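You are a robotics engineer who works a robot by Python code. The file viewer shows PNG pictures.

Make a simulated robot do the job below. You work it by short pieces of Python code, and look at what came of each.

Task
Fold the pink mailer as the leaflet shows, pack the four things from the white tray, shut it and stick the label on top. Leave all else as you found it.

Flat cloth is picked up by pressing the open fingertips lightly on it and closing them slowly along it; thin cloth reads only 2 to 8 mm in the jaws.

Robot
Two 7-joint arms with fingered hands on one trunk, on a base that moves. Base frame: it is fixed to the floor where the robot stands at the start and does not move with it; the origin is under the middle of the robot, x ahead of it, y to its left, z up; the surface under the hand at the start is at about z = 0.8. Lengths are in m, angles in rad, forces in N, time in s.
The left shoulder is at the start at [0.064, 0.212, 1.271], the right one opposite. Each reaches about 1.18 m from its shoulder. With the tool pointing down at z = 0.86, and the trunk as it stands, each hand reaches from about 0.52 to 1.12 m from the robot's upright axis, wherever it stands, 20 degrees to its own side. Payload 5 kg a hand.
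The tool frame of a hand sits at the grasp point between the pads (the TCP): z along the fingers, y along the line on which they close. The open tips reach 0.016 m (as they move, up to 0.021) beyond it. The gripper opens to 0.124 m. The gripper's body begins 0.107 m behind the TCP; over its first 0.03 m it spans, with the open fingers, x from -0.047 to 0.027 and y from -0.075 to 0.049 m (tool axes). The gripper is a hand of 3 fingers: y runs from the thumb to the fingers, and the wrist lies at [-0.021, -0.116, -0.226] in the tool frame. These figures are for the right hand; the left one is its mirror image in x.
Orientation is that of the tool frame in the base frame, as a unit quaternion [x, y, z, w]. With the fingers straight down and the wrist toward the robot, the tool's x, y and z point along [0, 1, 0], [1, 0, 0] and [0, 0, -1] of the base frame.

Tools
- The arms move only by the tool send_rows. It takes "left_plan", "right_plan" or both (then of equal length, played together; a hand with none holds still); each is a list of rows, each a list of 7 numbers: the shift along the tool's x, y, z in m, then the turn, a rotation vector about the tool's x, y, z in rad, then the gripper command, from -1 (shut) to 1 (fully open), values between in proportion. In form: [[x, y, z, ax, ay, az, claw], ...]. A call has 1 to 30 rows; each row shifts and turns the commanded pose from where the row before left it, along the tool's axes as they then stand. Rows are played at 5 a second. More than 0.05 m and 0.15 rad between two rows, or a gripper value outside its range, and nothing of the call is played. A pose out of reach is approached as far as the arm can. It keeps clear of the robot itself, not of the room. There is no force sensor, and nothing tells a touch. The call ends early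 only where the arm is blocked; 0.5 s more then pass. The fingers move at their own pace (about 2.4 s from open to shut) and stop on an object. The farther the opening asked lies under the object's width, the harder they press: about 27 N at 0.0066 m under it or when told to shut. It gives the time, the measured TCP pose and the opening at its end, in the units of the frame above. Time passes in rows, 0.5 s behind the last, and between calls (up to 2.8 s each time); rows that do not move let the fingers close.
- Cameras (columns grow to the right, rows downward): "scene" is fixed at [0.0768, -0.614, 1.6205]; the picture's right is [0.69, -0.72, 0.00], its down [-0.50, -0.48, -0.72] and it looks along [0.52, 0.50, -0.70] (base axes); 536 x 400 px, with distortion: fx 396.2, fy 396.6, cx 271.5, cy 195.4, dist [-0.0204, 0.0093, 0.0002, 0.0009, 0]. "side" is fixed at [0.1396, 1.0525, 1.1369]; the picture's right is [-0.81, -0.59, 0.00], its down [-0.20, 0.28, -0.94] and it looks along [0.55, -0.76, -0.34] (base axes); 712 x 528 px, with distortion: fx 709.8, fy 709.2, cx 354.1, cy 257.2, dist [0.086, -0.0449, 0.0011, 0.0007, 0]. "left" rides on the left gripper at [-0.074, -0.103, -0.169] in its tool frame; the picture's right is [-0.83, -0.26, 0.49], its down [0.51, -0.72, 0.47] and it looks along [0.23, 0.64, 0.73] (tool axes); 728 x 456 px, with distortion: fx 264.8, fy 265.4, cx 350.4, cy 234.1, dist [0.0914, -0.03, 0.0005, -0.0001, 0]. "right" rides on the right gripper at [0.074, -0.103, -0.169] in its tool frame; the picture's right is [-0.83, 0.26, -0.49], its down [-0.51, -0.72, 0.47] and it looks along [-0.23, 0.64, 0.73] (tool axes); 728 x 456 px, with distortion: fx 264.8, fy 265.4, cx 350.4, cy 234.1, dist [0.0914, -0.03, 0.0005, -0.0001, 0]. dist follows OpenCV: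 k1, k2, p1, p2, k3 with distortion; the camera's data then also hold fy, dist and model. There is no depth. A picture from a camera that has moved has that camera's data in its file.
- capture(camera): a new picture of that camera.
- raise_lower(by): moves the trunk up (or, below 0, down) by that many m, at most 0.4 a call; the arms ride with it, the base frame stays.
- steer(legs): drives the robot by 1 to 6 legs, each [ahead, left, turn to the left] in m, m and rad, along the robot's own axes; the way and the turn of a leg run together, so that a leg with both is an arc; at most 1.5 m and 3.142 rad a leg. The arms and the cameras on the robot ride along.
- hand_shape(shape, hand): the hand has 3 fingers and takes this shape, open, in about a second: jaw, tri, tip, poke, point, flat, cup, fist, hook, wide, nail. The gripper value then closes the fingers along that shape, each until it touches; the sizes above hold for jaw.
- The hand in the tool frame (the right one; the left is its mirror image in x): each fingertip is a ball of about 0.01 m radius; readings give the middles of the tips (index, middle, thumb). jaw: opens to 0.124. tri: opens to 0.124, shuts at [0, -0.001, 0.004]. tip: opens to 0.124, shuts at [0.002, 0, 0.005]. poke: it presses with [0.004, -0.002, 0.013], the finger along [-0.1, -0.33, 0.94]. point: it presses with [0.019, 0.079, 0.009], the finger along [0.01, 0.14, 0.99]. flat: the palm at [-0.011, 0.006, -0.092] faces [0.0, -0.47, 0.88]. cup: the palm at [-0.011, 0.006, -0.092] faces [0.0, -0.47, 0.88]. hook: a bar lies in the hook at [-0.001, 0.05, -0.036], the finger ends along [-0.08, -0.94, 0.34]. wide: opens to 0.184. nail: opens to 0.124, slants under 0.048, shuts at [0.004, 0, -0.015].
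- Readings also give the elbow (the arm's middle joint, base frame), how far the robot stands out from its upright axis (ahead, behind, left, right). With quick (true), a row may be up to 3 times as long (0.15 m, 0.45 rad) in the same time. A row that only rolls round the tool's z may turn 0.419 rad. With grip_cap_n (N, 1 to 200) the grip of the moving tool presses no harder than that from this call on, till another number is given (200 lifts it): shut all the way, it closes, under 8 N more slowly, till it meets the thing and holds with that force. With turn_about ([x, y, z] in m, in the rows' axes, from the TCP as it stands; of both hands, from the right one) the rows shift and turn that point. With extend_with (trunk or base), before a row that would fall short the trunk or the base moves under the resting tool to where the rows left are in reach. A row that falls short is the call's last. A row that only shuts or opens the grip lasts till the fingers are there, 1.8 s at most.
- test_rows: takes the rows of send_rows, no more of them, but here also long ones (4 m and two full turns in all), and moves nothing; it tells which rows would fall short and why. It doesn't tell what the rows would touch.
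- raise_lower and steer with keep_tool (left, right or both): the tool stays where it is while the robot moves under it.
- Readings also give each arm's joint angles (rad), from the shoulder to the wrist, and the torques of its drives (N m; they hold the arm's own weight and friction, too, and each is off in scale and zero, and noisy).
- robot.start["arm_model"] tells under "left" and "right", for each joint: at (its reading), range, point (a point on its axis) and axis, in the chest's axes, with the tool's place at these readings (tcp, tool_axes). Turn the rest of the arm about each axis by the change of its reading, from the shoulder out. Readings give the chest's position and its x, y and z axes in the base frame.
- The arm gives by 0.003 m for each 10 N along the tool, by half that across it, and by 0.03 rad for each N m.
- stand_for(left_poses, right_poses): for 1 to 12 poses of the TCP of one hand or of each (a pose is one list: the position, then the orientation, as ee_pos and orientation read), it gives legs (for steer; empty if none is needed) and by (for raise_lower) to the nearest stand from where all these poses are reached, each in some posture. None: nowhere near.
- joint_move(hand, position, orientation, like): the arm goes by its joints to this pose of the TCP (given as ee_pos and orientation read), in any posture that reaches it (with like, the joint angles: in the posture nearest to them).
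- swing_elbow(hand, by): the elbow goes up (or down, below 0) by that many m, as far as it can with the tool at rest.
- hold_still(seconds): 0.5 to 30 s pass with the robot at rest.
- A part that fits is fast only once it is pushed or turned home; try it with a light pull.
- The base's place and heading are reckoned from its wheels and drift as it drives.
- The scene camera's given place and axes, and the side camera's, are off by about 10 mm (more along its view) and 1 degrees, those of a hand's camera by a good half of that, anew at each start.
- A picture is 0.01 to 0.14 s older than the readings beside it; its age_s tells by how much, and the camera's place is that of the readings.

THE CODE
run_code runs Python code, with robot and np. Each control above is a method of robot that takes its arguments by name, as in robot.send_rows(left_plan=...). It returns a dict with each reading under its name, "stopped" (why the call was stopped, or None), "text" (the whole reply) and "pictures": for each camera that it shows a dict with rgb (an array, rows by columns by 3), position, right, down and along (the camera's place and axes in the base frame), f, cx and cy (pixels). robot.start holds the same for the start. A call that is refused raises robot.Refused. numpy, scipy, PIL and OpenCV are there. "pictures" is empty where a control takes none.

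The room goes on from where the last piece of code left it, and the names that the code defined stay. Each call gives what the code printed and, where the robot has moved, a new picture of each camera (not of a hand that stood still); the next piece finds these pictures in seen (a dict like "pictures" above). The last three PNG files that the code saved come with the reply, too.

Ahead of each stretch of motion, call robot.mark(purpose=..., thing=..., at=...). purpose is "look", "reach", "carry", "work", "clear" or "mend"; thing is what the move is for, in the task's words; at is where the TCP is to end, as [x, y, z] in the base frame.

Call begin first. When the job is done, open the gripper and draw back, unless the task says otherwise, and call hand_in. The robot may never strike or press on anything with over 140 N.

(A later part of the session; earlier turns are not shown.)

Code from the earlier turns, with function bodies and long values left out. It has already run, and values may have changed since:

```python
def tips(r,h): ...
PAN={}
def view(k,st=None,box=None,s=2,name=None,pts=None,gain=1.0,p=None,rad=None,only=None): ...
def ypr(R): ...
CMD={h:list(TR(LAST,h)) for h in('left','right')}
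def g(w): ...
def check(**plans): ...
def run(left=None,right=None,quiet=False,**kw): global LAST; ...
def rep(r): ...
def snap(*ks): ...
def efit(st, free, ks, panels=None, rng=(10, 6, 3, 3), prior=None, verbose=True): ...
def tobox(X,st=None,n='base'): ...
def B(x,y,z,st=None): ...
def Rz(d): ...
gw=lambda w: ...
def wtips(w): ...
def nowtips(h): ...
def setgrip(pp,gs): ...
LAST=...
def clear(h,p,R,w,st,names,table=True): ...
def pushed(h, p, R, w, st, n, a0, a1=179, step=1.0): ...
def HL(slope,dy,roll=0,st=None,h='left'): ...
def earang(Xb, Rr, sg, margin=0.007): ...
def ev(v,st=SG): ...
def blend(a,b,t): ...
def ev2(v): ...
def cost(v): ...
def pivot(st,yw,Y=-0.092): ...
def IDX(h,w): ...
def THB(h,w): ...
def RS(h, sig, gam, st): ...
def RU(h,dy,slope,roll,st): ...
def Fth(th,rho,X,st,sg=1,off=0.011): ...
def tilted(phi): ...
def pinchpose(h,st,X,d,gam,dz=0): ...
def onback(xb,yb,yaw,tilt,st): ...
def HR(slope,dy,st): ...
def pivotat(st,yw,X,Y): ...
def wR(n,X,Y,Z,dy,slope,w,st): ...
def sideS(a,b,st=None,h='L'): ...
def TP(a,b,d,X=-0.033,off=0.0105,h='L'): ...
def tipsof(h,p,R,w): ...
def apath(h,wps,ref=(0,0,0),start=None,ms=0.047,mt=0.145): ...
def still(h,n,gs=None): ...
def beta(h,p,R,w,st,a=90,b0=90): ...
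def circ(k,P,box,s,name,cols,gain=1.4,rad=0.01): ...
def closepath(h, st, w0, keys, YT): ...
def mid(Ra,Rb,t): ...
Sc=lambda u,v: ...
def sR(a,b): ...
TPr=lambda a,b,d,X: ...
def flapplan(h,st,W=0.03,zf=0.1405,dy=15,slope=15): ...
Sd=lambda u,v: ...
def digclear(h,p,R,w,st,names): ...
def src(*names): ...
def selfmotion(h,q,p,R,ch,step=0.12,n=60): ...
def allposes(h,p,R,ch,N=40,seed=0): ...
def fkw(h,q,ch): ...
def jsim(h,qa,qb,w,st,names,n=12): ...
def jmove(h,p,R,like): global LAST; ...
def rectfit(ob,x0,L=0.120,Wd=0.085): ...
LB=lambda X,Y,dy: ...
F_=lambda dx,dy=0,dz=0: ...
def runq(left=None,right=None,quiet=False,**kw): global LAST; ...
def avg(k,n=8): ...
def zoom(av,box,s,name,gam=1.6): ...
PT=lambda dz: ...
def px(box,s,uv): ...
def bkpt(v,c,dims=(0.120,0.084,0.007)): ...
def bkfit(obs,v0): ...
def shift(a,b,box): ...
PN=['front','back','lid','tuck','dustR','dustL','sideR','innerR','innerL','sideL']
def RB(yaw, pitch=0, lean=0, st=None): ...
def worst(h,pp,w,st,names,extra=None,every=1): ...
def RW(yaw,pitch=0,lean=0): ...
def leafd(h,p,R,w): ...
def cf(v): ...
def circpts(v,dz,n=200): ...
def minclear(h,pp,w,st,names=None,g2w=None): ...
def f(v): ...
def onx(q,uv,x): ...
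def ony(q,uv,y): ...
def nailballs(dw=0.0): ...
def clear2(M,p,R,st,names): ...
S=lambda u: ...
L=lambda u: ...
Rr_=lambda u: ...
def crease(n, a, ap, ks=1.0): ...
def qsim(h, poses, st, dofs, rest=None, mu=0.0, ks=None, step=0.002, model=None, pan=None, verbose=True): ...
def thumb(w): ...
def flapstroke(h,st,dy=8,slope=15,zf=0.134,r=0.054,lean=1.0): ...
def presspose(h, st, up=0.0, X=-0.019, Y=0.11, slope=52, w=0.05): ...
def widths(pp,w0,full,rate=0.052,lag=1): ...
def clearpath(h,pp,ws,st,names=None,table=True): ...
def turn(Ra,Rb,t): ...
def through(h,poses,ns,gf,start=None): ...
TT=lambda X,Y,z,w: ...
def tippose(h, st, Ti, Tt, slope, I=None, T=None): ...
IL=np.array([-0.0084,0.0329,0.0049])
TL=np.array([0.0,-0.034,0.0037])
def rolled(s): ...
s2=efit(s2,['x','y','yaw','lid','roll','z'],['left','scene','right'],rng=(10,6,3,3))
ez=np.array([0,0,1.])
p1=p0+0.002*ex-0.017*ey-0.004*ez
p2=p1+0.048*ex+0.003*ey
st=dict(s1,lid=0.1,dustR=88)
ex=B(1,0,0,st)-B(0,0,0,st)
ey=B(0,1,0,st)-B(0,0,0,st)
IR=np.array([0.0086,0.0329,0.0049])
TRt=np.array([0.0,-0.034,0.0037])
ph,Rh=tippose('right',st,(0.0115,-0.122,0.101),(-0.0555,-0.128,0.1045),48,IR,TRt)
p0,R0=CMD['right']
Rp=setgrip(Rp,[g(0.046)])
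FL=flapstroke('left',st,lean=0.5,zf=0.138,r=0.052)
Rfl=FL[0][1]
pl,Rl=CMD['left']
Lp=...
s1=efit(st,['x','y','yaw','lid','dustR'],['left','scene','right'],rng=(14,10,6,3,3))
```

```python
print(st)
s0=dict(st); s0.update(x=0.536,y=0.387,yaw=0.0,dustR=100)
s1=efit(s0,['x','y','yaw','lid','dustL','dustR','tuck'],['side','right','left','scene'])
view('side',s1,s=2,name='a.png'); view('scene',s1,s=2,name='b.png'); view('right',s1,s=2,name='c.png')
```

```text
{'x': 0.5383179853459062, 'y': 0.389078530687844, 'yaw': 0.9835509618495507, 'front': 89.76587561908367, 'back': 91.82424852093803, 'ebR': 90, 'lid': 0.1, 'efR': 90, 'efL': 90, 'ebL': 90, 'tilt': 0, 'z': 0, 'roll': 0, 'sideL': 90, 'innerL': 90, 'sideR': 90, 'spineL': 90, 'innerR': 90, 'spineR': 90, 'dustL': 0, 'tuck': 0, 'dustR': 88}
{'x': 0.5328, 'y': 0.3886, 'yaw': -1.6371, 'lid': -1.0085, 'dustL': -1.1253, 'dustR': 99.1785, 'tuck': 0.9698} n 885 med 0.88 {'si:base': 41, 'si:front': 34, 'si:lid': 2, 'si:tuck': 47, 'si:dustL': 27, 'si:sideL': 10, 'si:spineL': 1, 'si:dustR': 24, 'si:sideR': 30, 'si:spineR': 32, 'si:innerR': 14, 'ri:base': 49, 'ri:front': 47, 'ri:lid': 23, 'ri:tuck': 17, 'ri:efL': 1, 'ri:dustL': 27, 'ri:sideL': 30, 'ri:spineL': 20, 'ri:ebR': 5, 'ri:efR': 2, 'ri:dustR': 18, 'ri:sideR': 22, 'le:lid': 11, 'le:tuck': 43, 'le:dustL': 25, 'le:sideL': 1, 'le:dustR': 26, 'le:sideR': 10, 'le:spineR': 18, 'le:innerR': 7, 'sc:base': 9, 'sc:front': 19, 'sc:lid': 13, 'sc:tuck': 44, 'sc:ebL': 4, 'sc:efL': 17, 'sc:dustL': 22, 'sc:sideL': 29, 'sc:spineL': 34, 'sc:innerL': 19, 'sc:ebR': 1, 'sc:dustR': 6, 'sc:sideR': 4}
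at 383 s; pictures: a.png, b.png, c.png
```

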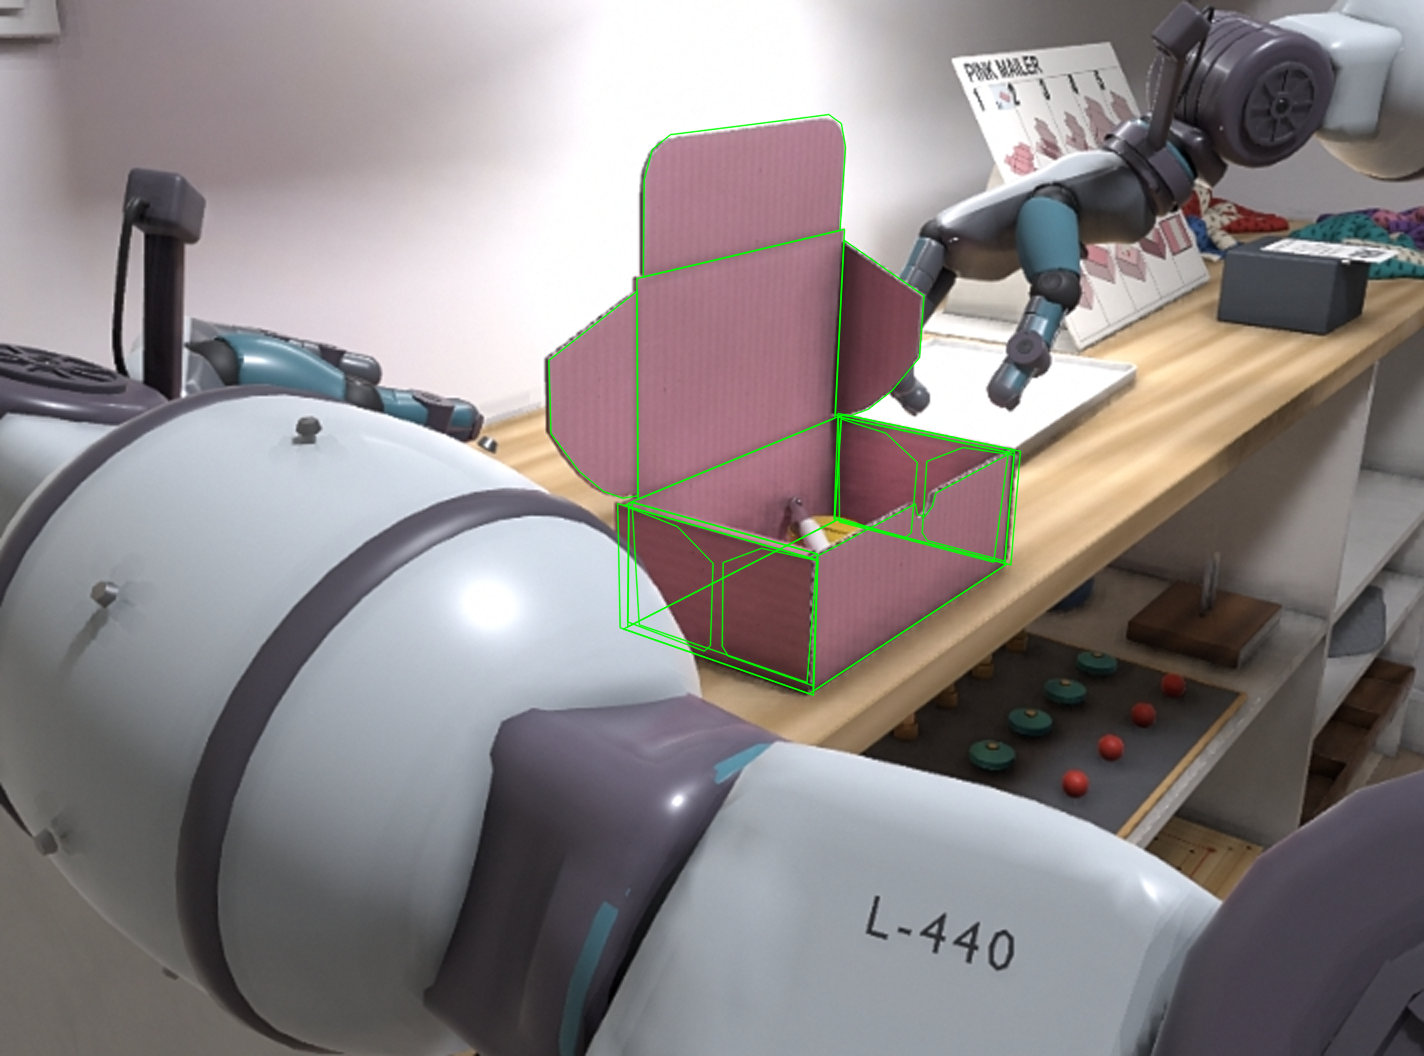

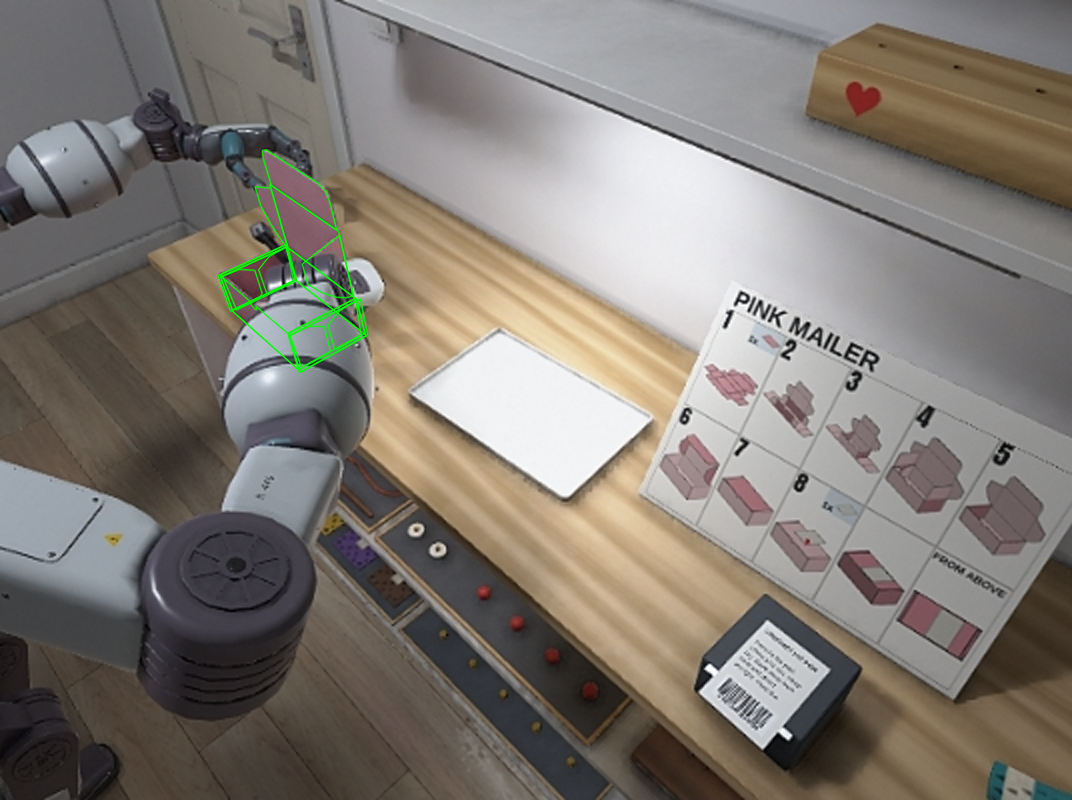

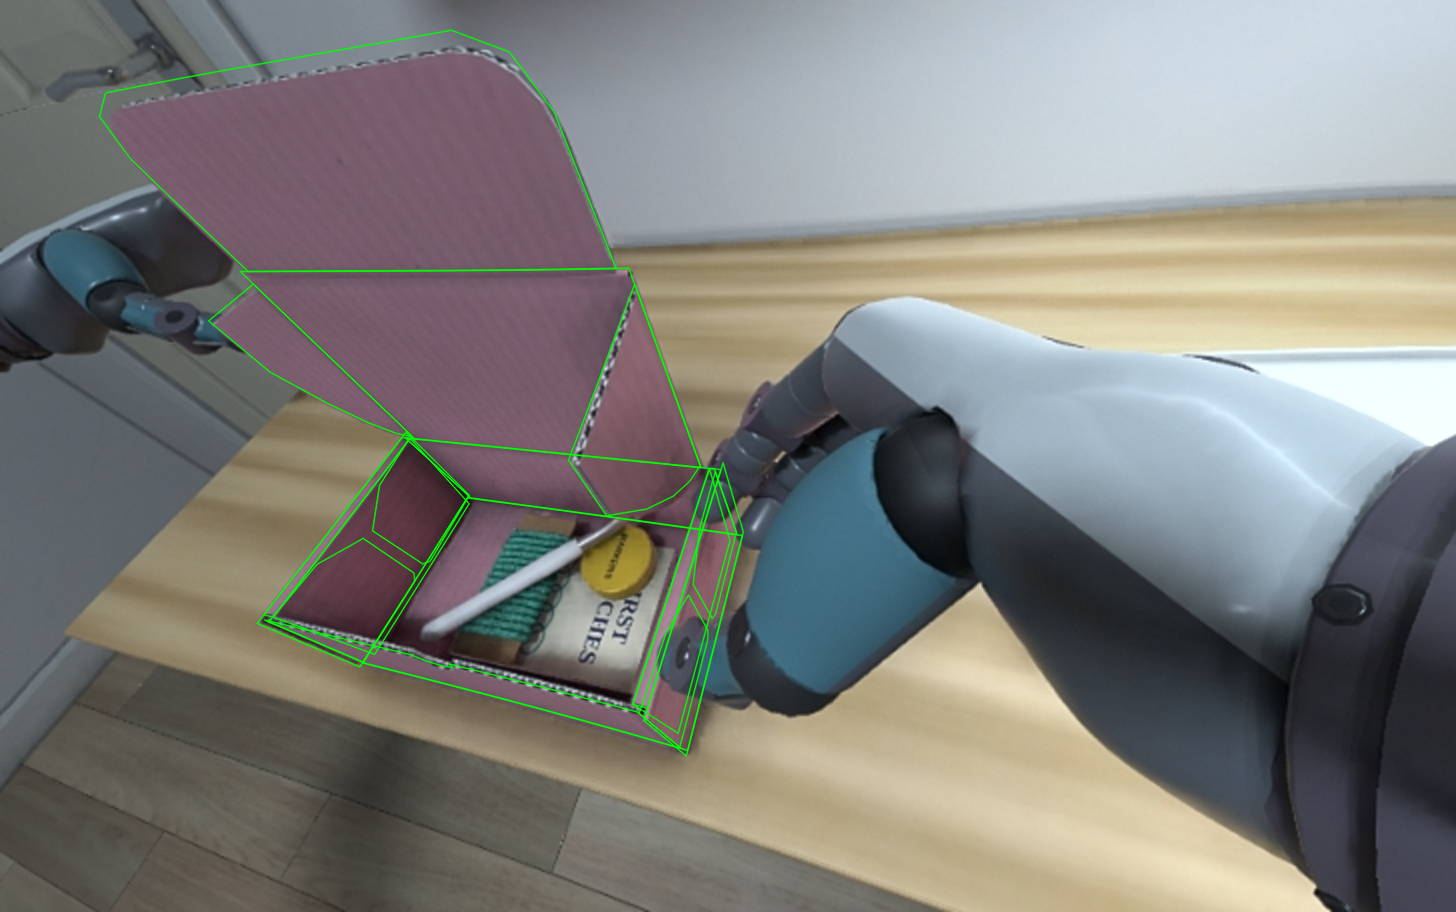

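```python
st=dict(s1); ST=dict(st)
view('left',st,s=2,name='a.png')
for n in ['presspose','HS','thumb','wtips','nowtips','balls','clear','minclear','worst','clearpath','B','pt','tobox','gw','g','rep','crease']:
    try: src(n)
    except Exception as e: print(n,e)
print(IR,TRt,IL,TL)
print({k:(v[0],v[1],v[2],v[3]) for k,v in PAN.items() if k in('lid','tuck','dustL','front','back')})
```

```text
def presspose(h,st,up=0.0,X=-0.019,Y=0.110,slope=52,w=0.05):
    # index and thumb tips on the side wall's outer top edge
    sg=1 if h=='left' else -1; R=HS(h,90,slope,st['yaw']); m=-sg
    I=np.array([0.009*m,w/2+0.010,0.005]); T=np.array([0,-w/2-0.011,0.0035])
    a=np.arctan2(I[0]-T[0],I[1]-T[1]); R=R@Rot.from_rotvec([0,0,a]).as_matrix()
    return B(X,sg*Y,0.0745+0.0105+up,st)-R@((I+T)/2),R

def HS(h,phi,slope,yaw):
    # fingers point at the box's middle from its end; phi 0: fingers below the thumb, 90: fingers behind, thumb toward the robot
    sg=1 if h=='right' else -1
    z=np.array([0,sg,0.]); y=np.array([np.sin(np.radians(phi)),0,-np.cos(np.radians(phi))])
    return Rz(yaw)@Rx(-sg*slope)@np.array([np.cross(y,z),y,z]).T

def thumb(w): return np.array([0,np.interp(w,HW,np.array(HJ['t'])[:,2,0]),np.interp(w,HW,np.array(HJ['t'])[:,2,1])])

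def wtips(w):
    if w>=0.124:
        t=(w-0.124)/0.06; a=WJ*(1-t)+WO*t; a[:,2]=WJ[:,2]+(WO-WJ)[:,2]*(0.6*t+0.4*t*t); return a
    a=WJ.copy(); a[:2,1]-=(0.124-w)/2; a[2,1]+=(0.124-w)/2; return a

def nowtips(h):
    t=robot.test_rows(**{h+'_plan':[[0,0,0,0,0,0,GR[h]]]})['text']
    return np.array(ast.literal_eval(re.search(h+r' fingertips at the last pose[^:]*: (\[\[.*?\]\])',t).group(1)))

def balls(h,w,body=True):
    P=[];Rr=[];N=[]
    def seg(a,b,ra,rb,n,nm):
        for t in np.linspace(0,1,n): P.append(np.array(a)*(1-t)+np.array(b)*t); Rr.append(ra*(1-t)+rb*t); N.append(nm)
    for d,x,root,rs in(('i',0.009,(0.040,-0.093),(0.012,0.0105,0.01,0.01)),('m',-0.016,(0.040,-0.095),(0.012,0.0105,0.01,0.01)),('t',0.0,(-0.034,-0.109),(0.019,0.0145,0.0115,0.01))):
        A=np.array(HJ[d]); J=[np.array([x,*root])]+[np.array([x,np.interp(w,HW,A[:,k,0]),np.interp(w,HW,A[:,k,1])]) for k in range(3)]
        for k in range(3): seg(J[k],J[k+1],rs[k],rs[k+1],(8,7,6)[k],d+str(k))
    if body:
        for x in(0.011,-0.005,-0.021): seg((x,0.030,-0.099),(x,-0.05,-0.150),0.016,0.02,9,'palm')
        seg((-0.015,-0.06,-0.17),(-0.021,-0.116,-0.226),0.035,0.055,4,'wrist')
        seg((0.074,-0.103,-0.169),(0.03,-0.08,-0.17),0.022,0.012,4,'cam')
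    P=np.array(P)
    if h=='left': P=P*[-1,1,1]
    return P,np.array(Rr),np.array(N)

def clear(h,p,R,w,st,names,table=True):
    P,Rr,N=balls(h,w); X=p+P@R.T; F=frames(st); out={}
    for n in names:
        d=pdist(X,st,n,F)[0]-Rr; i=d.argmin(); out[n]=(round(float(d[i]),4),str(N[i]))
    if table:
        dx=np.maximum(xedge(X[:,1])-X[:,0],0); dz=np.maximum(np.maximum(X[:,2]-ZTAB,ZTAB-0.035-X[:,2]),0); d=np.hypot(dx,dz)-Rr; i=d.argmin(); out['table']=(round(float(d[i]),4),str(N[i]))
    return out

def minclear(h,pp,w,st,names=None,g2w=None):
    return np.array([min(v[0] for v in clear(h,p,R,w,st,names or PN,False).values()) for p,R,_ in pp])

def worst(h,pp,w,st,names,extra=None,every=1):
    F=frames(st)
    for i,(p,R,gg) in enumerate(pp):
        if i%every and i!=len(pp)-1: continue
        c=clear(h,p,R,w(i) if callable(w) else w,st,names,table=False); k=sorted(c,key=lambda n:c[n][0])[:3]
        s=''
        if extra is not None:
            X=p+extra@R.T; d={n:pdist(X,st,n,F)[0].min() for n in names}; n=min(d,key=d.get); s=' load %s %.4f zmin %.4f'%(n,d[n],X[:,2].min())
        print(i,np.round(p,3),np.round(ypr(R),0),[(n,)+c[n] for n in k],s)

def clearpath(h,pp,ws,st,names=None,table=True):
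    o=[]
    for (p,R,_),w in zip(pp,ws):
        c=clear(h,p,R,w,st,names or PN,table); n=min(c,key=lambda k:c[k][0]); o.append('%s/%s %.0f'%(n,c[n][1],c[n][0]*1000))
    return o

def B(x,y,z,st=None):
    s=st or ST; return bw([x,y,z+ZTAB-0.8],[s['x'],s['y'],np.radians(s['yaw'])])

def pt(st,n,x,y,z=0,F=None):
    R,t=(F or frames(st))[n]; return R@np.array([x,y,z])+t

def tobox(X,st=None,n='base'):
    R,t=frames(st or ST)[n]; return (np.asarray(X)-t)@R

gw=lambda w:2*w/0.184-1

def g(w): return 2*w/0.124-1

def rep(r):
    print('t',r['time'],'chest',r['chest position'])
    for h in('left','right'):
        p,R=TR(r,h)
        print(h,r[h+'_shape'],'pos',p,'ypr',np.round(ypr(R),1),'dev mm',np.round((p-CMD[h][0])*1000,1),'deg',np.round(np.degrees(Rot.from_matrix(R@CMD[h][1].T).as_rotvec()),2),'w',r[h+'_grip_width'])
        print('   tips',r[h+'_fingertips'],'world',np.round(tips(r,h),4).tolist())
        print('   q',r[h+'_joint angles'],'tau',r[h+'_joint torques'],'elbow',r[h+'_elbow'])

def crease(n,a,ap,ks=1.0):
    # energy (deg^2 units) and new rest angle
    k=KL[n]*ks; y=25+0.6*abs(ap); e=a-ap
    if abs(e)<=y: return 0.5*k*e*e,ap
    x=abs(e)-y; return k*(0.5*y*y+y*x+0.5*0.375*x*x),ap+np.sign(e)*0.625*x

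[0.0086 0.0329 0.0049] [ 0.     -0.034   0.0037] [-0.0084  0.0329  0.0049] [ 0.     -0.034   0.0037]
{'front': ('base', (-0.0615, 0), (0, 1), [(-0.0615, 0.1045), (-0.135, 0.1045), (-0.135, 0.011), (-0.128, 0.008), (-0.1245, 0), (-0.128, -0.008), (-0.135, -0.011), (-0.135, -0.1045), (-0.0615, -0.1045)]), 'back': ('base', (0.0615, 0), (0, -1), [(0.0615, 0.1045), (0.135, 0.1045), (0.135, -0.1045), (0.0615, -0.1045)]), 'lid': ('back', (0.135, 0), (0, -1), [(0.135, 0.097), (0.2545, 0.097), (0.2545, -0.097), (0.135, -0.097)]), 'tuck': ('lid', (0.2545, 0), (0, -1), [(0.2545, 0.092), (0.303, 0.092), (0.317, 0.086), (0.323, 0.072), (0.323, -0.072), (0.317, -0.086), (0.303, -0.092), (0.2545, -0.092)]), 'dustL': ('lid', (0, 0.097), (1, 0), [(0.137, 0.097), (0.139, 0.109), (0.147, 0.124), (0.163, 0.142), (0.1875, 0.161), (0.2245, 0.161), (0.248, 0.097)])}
at 383 s; pictures: a.png
```

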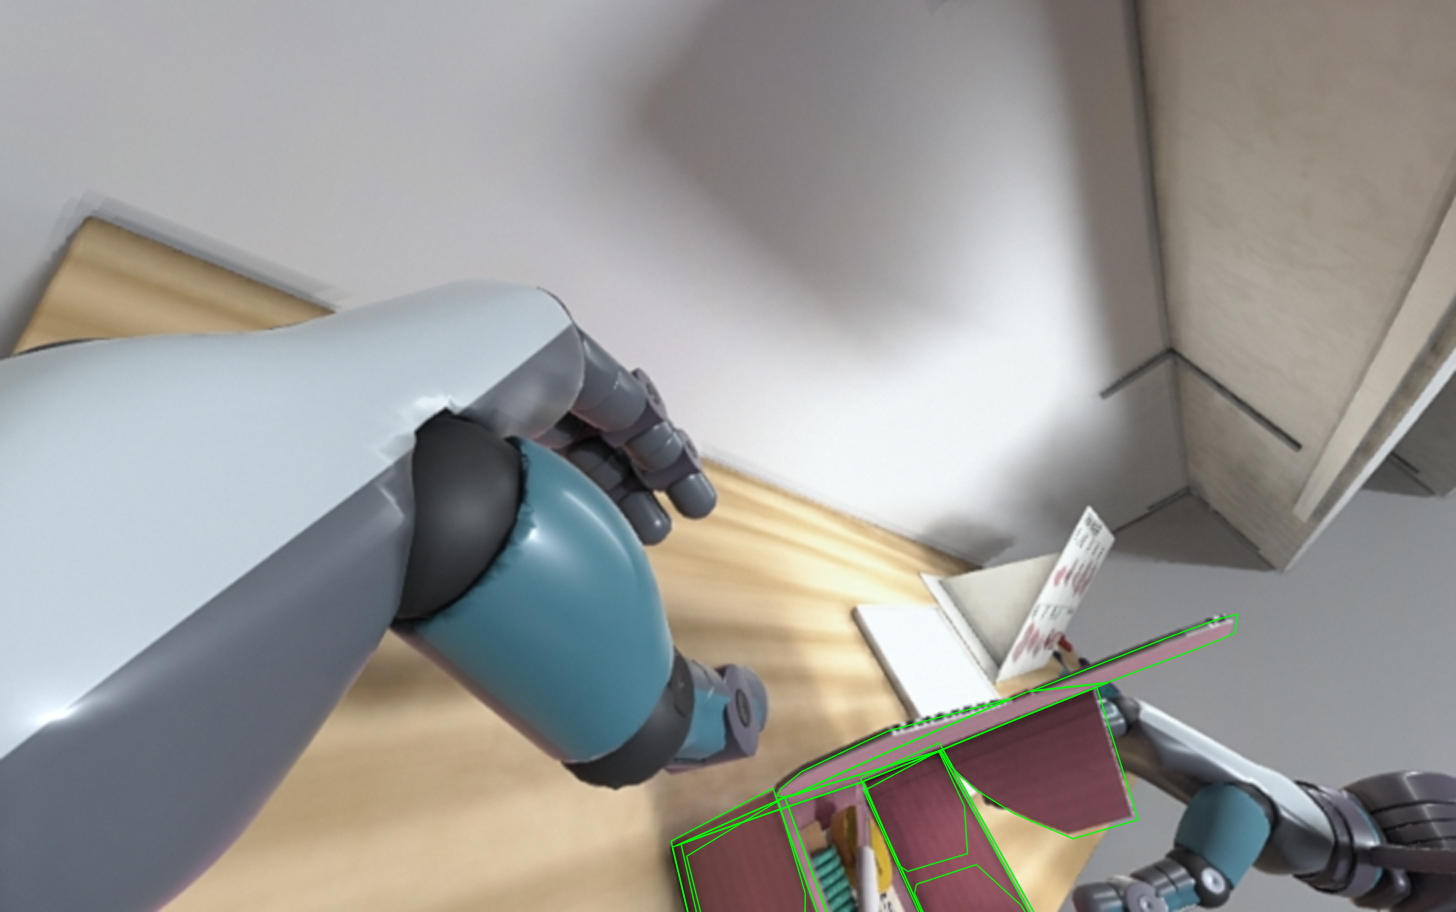

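```python
rep(LAST)
for h in('left','right'):
    print(h,np.round(tobox(tips(LAST,h),st),4))
ph,Rh=tippose('right',st,(0.0135,-0.1035,0.0905),(-0.0538,-0.1085,0.0885),48,IR,TRt)
pp_,Rp=tippose('right',st,(0.0135,-0.1025,0.079),(-0.0538,-0.1075,0.0825),48,IR,TRt)
print(ph,pp_,ypr(Rh),ypr(Rp),CMD['right'][0],ypr(CMD['right'][1]))
print(clear('right',ph,Rh,0.046,st,PN))
print(clear('right',pp_,Rp,0.046,st,PN))
FS=flapstroke('left',st,lean=0.5,zf=0.137,r=0.052)
for p,R,w in FS: print(np.round(p,4),w,np.round(tobox(p+R@thumb(w),st),4),np.round(tobox(p+wtips(w)*[-1,1,1]@R.T,st)[:2],4).tolist())
print(ypr(FS[0][1]),ypr(CMD['left'][1]))
o=qsim('left',[(CMD['left'][0],CMD['left'][1],0.06)]+FS,st,['dustL','lid'],rest={'dustL':0,'lid':-1},mu=0.6,ks={'lid':2})
```

```text
t 382.7 chest [-0.1344, 0.3463, 1.2805]
left wide pos [0.6607 0.5848 0.9397] ypr [ -6.   -1.2 -74.9] dev mm [1.3 0.4 0.2] deg [ 0.16  0.29 -0.06] w 0.0594
   tips [[-0.0078, 0.0392, 0.0052], [0.0157, 0.0402, 0.0053], [0.0003, -0.0412, 0.0049]] world [[0.6988, 0.573, 0.9457], [0.7004, 0.5788, 0.9229], [0.6192, 0.5853, 0.9384]]
   q [1.012, 0.639, -0.375, 1.23, 1.983, -0.991, 0.098] tau [36.59, 22.97, 12.48, 12.83, 1.68, 0.76, -0.13] elbow [0.1324, 0.8318, 0.9611]
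right jaw pos [0.5206 0.2597 0.902 ] ypr [-6.1 -9.  41. ] dev mm [ 1.5  2.  -1.6] deg [ 0.06 -0.27 -0.05] w 0.0428
   tips [[0.0083, 0.0324, 0.0053], [-0.0164, 0.0323, 0.0047], [0.0, -0.0345, 0.0044]] world [[0.553, 0.2694, 0.8996], [0.551, 0.2504, 0.8839], [0.486, 0.2627, 0.9028]]
   q [1.381, 0.965, -1.246, 1.944, 1.014, -0.689, 1.307] tau [32.31, 7.16, 13.77, 6.2, 0.03, 2.22, -0.75] elbow [0.132, -0.2394, 1.1082]
left [[0.1607 0.1891 0.1444]
 [0.1621 0.195  0.1217]
 [0.0808 0.1991 0.1371]]
right [[ 0.0236 -0.1186  0.0984]
 [ 0.0221 -0.1376  0.0827]
 [-0.0432 -0.1272  0.1016]]
[0.50977177 0.27709067 0.89031211] [0.5098264  0.27809188 0.88157644] [-5.70014452 -3.26305491 41.78878078] [-9.72793448 -9.35970267 40.87566007] [0.51905291 0.25765038 0.9035774 ] [-6.24492377 -9.36955237 40.86490135]
{'front': (0.0059, 't2'), 'back': (0.0358, 'm2'), 'lid': (0.0328, 'i2'), 'tuck': (0.0723, 'i0'), 'dustR': (0.0042, 'i2'), 'dustL': (0.1942, 'i2'), 'sideR': (0.0027, 'm2'), 'innerR': (0.005, 't2'), 'innerL': (0.1943, 'i2'), 'sideL': (0.2008, 'i2'), 'table': (0.064, 'm2')}
{'front': (0.001, 't2'), 'back': (0.0328, 'i2'), 'lid': (0.0314, 'i1'), 'tuck': (0.0767, 'palm'), 'dustR': (0.0085, 'i2'), 'dustL': (0.1933, 'i2'), 'sideR': (-0.003, 'i2'), 'innerR': (-0.0055, 'i2'), 'innerL': (0.1927, 'i2'), 'sideL': (0.1992, 'i2'), 'table': (0.0528, 'm2')}
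[0.667  0.5277 0.9387] 0.06 [0.0897 0.1447 0.1364] [[0.1676, 0.1314, 0.1451], [0.1703, 0.1367, 0.1213]]
[0.647  0.5366 0.9384] 0.06 [0.0696 0.153  0.1361] [[0.1475, 0.1397, 0.1448], [0.1501, 0.145, 0.1211]]
[0.622 0.534 0.937] 0.06 [0.0447 0.1497 0.1347] [[0.1226, 0.1364, 0.1434], [0.1252, 0.1417, 0.1196]]
[0.6013 0.5281 0.9338] 0.06 [0.0241 0.1432 0.1315] [[0.102, 0.1299, 0.1402], [0.1047, 0.1352, 0.1165]]
[0.5889 0.5136 0.9335] 0.06 [0.0121 0.1284 0.1312] [[0.09, 0.1151, 0.1399], [0.0927, 0.1204, 0.1162]]
[0.5844 0.4955 0.9371] 0.058 [0.0091 0.11   0.1348] [[0.0851, 0.097, 0.1435], [0.0877, 0.1023, 0.1197]]
[0.5804 0.4767 0.9376] 0.046 [0.0114 0.0902 0.1353] [[0.0756, 0.0789, 0.144], [0.0783, 0.0842, 0.1202]]
[0.5809 0.4602 0.9377] 0.028 [0.0211 0.0726 0.1354] [[0.0677, 0.0637, 0.1441], [0.0704, 0.069, 0.1204]]
[0.5885 0.448  0.938 ] 0.008 [0.0387 0.0592 0.1357] [[0.0657, 0.0531, 0.1444], [0.0684, 0.0584, 0.1206]]
[-9.63706513e+00 -1.51076347e-14 -7.50000000e+01] [-7.01644904e+00 -9.14409471e-15 -7.50000000e+01]
0 {'dustL': 0, 'lid': -1} rest {'dustL': 0, 'lid': -1} []
1 {'dustL': 0, 'lid': -1} rest {'dustL': 0, 'lid': -1} []
2 {'dustL': 0, 'lid': -1} rest {'dustL': 0, 'lid': -1} []
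3 {'dustL': 19, 'lid': 5} rest {'dustL': 0, 'lid': -1} []
4 {'dustL': 40, 'lid': 9} rest {'dustL': 9, 'lid': -1} [('dustL', 't2', 0.013, 49)]
5 {'dustL': 64, 'lid': 6} rest {'dustL': 24, 'lid': -1} [('dustL', 't2', 0.015, 38)]
6 {'dustL': 87, 'lid': 4} rest {'dustL': 39, 'lid': -1} [('dustL', 't2', 0.02, 91)]
7 {'dustL': 112, 'lid': -1} rest {'dustL': 54, 'lid': -1} [('dustL', 't2', 0.018, 113)]
8 {'dustL': 138, 'lid': -1} rest {'dustL': 71, 'lid': -1} [('dustL', 't2', 0.021, 40), ('lid', 'i2', 0.034, 263)]
9 {'dustL': 171, 'lid': 1} rest {'dustL': 91, 'lid': -1} [('dustL', 't2', 0.024, 182), ('lid', 'm2', 0.039, 197)]
at 383 s; pictures: none, as the robot has not moved
```

```python
off=np.array([-0.001,-0.002,0.0])
robot.mark(purpose='reach',thing='mailer (hold its right wall, thumb behind left dust flap)',at=list(map(float,pp_)))
pr=apath('right',[(3,ph+off+[0,0,0.001],Rh,g(0.046)),(3,pp_+off+[0,0,0.0015],Rp,g(0.046))])
pl=through('left',FS[:1],[6],gw)
print(clearpath('right',pr,[0.046]*len(pr),st)); print(clearpath('left',pl,[0.06]*len(pl),st))
r=run(left=pl,right=pr)
print(np.round(tobox(tips(r,'right'),st),4))
snap()
s2=efit(st,['x','y','yaw','lid','dustL','dustR'],['side','right','left','scene'],rng=(5,3,3))
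view('side',s2,box=(220,40,620,380),s=3,name='a.png'); view('right',s2,box=(80,100,480,420),s=3,name='b.png')
```

```text
['dustR/i2 13', 'dustR/i2 8', 'sideR/t2 5', 'sideR/t2 2', 'innerR/i2 -1', 'innerR/i2 -4']
['dustL/t2 28', 'dustL/t2 21', 'dustL/t2 17', 'dustL/t2 17', 'dustL/t2 18', 'dustL/t2 18']
t 385.1 chest [-0.1358, 0.3471, 1.2797]
left wide pos [0.6678 0.5277 0.9402] ypr [ -9.2  -0.5 -74.8] dev mm [0.8 0.  1.5] deg [ 0.23  0.1  -0.06] w 0.0594
   tips [[-0.0078, 0.0392, 0.0052], [0.0157, 0.0402, 0.0053], [0.0003, -0.0412, 0.0049]] world [[0.7053, 0.5141, 0.9463], [0.7072, 0.52, 0.9236], [0.6264, 0.5301, 0.9387]]
   q [1.049, 0.578, -0.417, 1.232, 1.939, -0.983, 0.12] tau [38.1, 19.99, 11.86, 13.31, 1.7, 0.82, -0.1] elbow [0.1533, 0.8063, 0.9561]
right jaw pos [0.5106 0.2759 0.8896] ypr [-9.  -7.9 41.4] dev mm [ 1.8 -0.2  6.5] deg [ 0.3  -1.16 -0.2 ] w 0.0442
   tips [[0.0083, 0.0324, 0.0053], [-0.0164, 0.0323, 0.0047], [0.0, -0.0353, 0.0031]] world [[0.5436, 0.2835, 0.8878], [0.5406, 0.2648, 0.8719], [0.4755, 0.2803, 0.8909]]
   q [1.326, 0.941, -1.229, 1.99, 0.826, -0.716, 1.487] tau [19.68, 6.54, 4.01, 4.76, 0.29, -0.86, -0.87] elbow [0.1322, -0.231, 1.0897]
[[ 0.0138 -0.1047  0.0865]
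 [ 0.0114 -0.1235  0.0707]
 [-0.0542 -0.1099  0.0897]]
{'x': 0.5346, 'y': 0.3911, 'yaw': -2.5661, 'lid': -0.6411, 'dustL': -0.3172, 'dustR': 97.555} n 763 med 0.8 {'si:base': 34, 'si:front': 40, 'si:lid': 2, 'si:tuck': 47, 'si:dustL': 15, 'si:dustR': 25, 'si:sideR': 27, 'si:spineR': 26, 'si:innerR': 13, 'ri:base': 45, 'ri:front': 41, 'ri:lid': 19, 'ri:tuck': 17, 'ri:dustL': 23, 'ri:sideL': 31, 'ri:spineL': 19, 'ri:ebR': 4, 'ri:efR': 1, 'ri:dustR': 18, 'ri:sideR': 11, 'le:lid': 8, 'le:tuck': 8, 'le:dustL': 19, 'le:dustR': 23, 'le:sideR': 4, 'le:spineR': 9, 'le:innerR': 4, 'sc:base': 5, 'sc:front': 11, 'sc:back': 5, 'sc:lid': 15, 'sc:tuck': 37, 'sc:ebL': 4, 'sc:efL': 14, 'sc:dustL': 24, 'sc:sideL': 30, 'sc:spineL': 35, 'sc:innerL': 22, 'sc:ebR': 7, 'sc:dustR': 10, 'sc:sideR': 7, 'sc:innerR': 4}
at 385 s; pictures: scene, right, left, side, a.png, b.png
```

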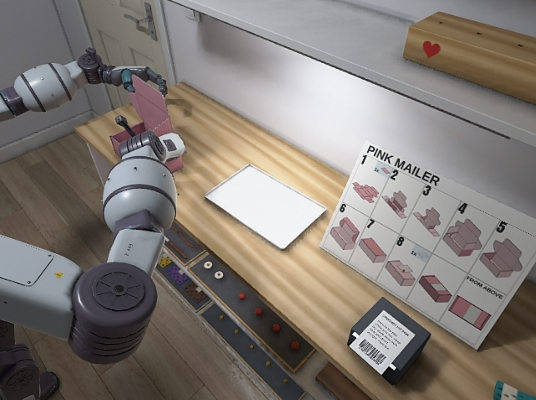

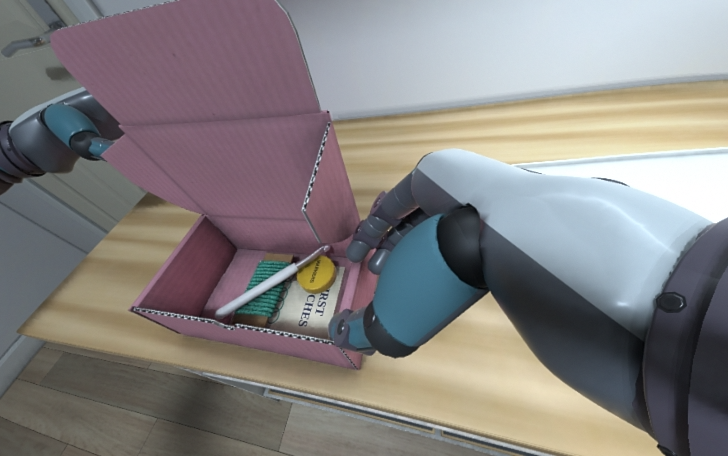

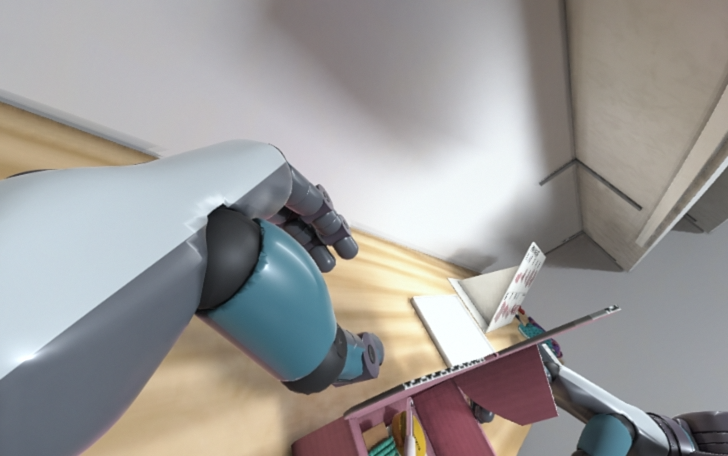

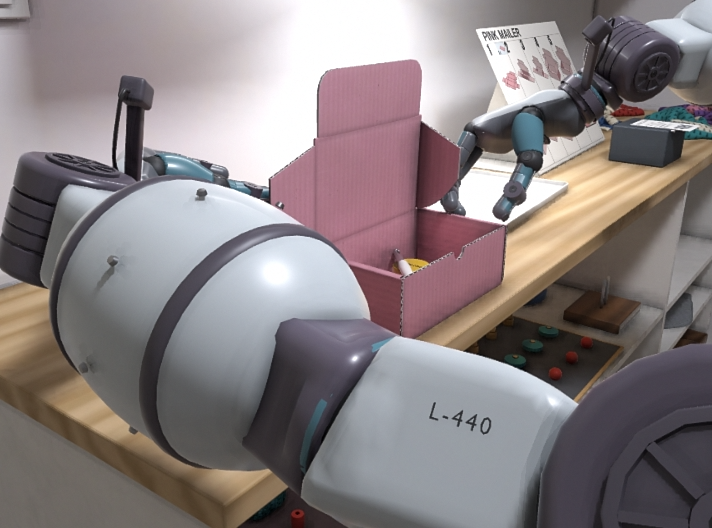

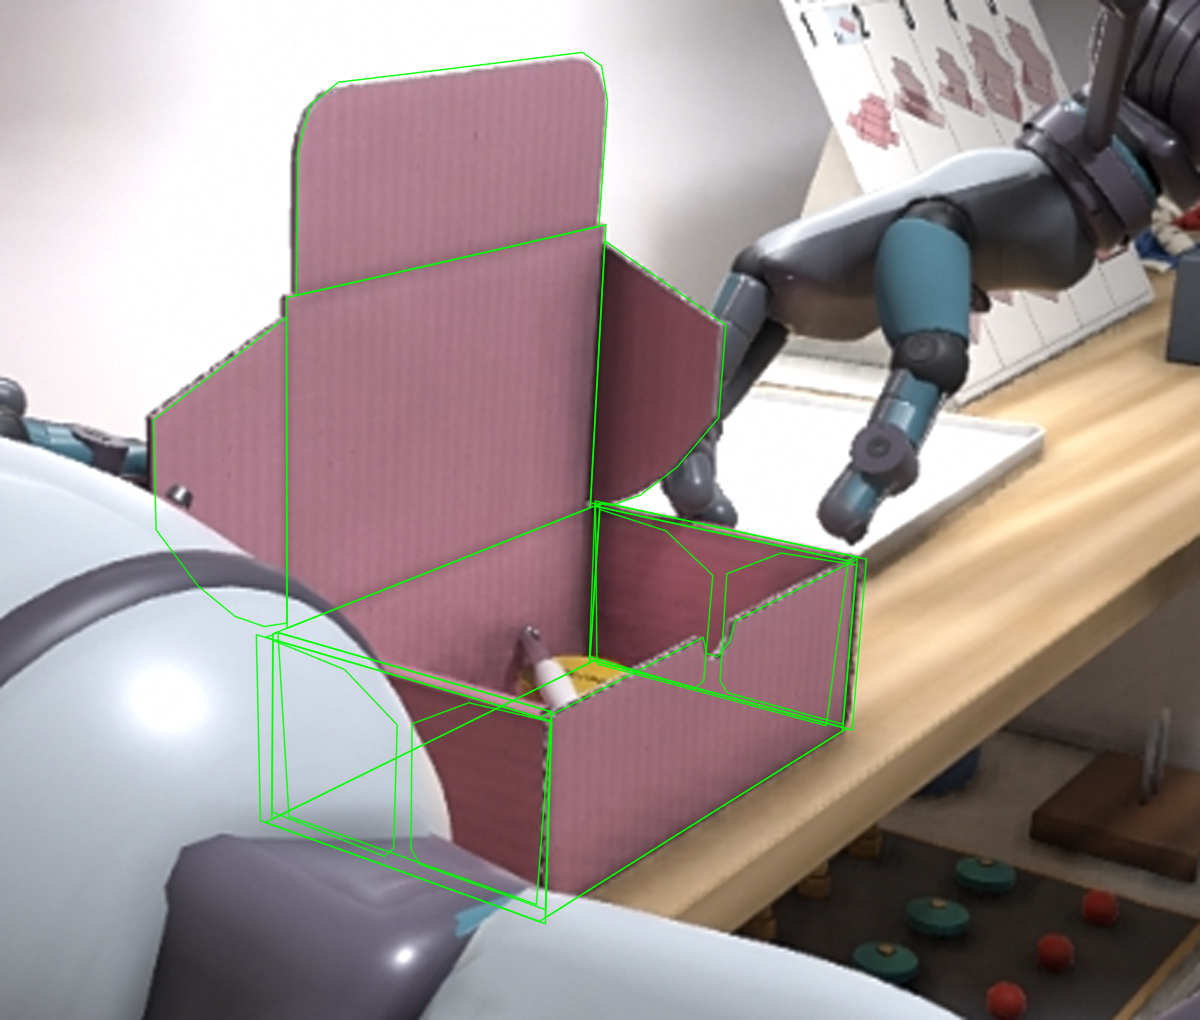

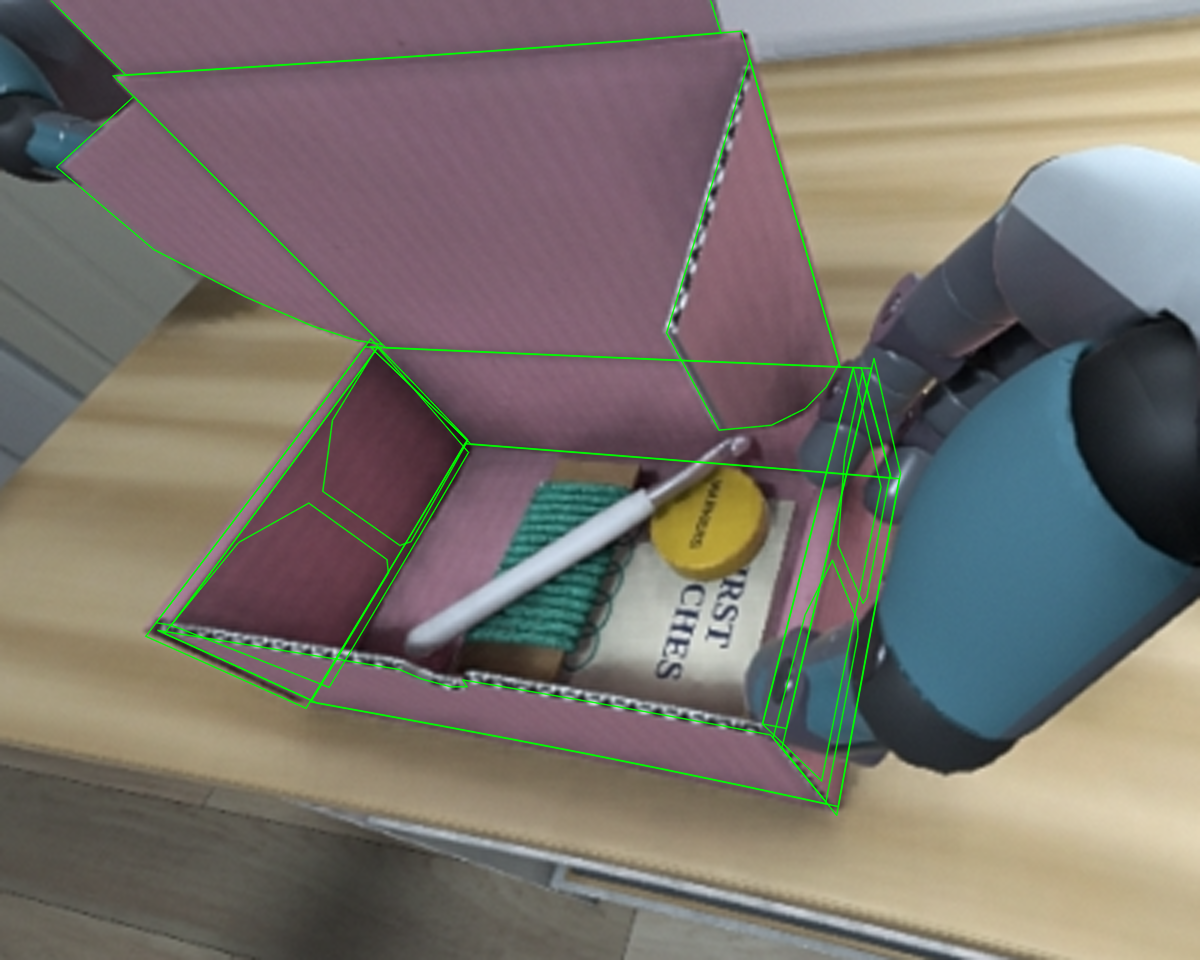

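```python
s3=efit(s2,['x','y','yaw','roll','tilt','z','lid','dustL','dustR'],['side','right','left','scene'],rng=(4,3,3),prior={'z':0.003})
print(np.round(tobox(tips(LAST,'right'),s2),4))
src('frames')
view('side',None,box=(410,170,540,260),s=10,name='a.png',gain=1.3,pts=tips(LAST,'right'),rad=0.01)
view('right',None,box=(300,200,420,380),s=6,name='b.png',gain=1.5)
view('left',None,box=(400,360,540,456),s=8,name='c.png',gain=1.5)
```

```text
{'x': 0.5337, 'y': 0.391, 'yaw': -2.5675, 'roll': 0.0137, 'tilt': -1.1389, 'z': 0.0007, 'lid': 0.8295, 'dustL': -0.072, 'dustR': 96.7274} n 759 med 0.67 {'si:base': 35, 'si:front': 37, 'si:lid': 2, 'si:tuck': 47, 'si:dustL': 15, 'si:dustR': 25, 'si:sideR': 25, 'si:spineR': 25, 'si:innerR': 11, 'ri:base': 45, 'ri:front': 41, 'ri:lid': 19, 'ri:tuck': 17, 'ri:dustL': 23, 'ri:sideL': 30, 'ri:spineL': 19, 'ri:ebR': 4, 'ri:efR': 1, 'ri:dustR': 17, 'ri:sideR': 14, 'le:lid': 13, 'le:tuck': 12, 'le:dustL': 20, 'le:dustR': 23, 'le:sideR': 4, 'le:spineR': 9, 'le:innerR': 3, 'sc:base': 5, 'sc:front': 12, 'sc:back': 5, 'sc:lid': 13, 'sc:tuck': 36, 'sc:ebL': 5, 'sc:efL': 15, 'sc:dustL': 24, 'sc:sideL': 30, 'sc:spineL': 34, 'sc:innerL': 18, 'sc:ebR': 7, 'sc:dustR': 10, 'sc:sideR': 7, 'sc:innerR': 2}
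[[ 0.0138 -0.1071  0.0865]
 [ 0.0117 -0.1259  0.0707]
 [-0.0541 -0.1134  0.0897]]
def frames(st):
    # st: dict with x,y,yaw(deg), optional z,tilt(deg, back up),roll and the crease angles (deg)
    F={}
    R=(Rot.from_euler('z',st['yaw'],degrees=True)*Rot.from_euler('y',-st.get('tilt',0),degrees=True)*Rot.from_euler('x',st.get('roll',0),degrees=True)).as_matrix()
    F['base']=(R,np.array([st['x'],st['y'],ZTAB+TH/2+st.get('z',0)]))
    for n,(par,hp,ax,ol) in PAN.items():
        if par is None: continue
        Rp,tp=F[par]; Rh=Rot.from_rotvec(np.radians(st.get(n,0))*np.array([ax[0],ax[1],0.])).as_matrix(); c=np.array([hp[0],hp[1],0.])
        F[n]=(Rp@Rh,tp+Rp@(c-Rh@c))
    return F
at 385 s; pictures: a.png, b.png, c.png
```

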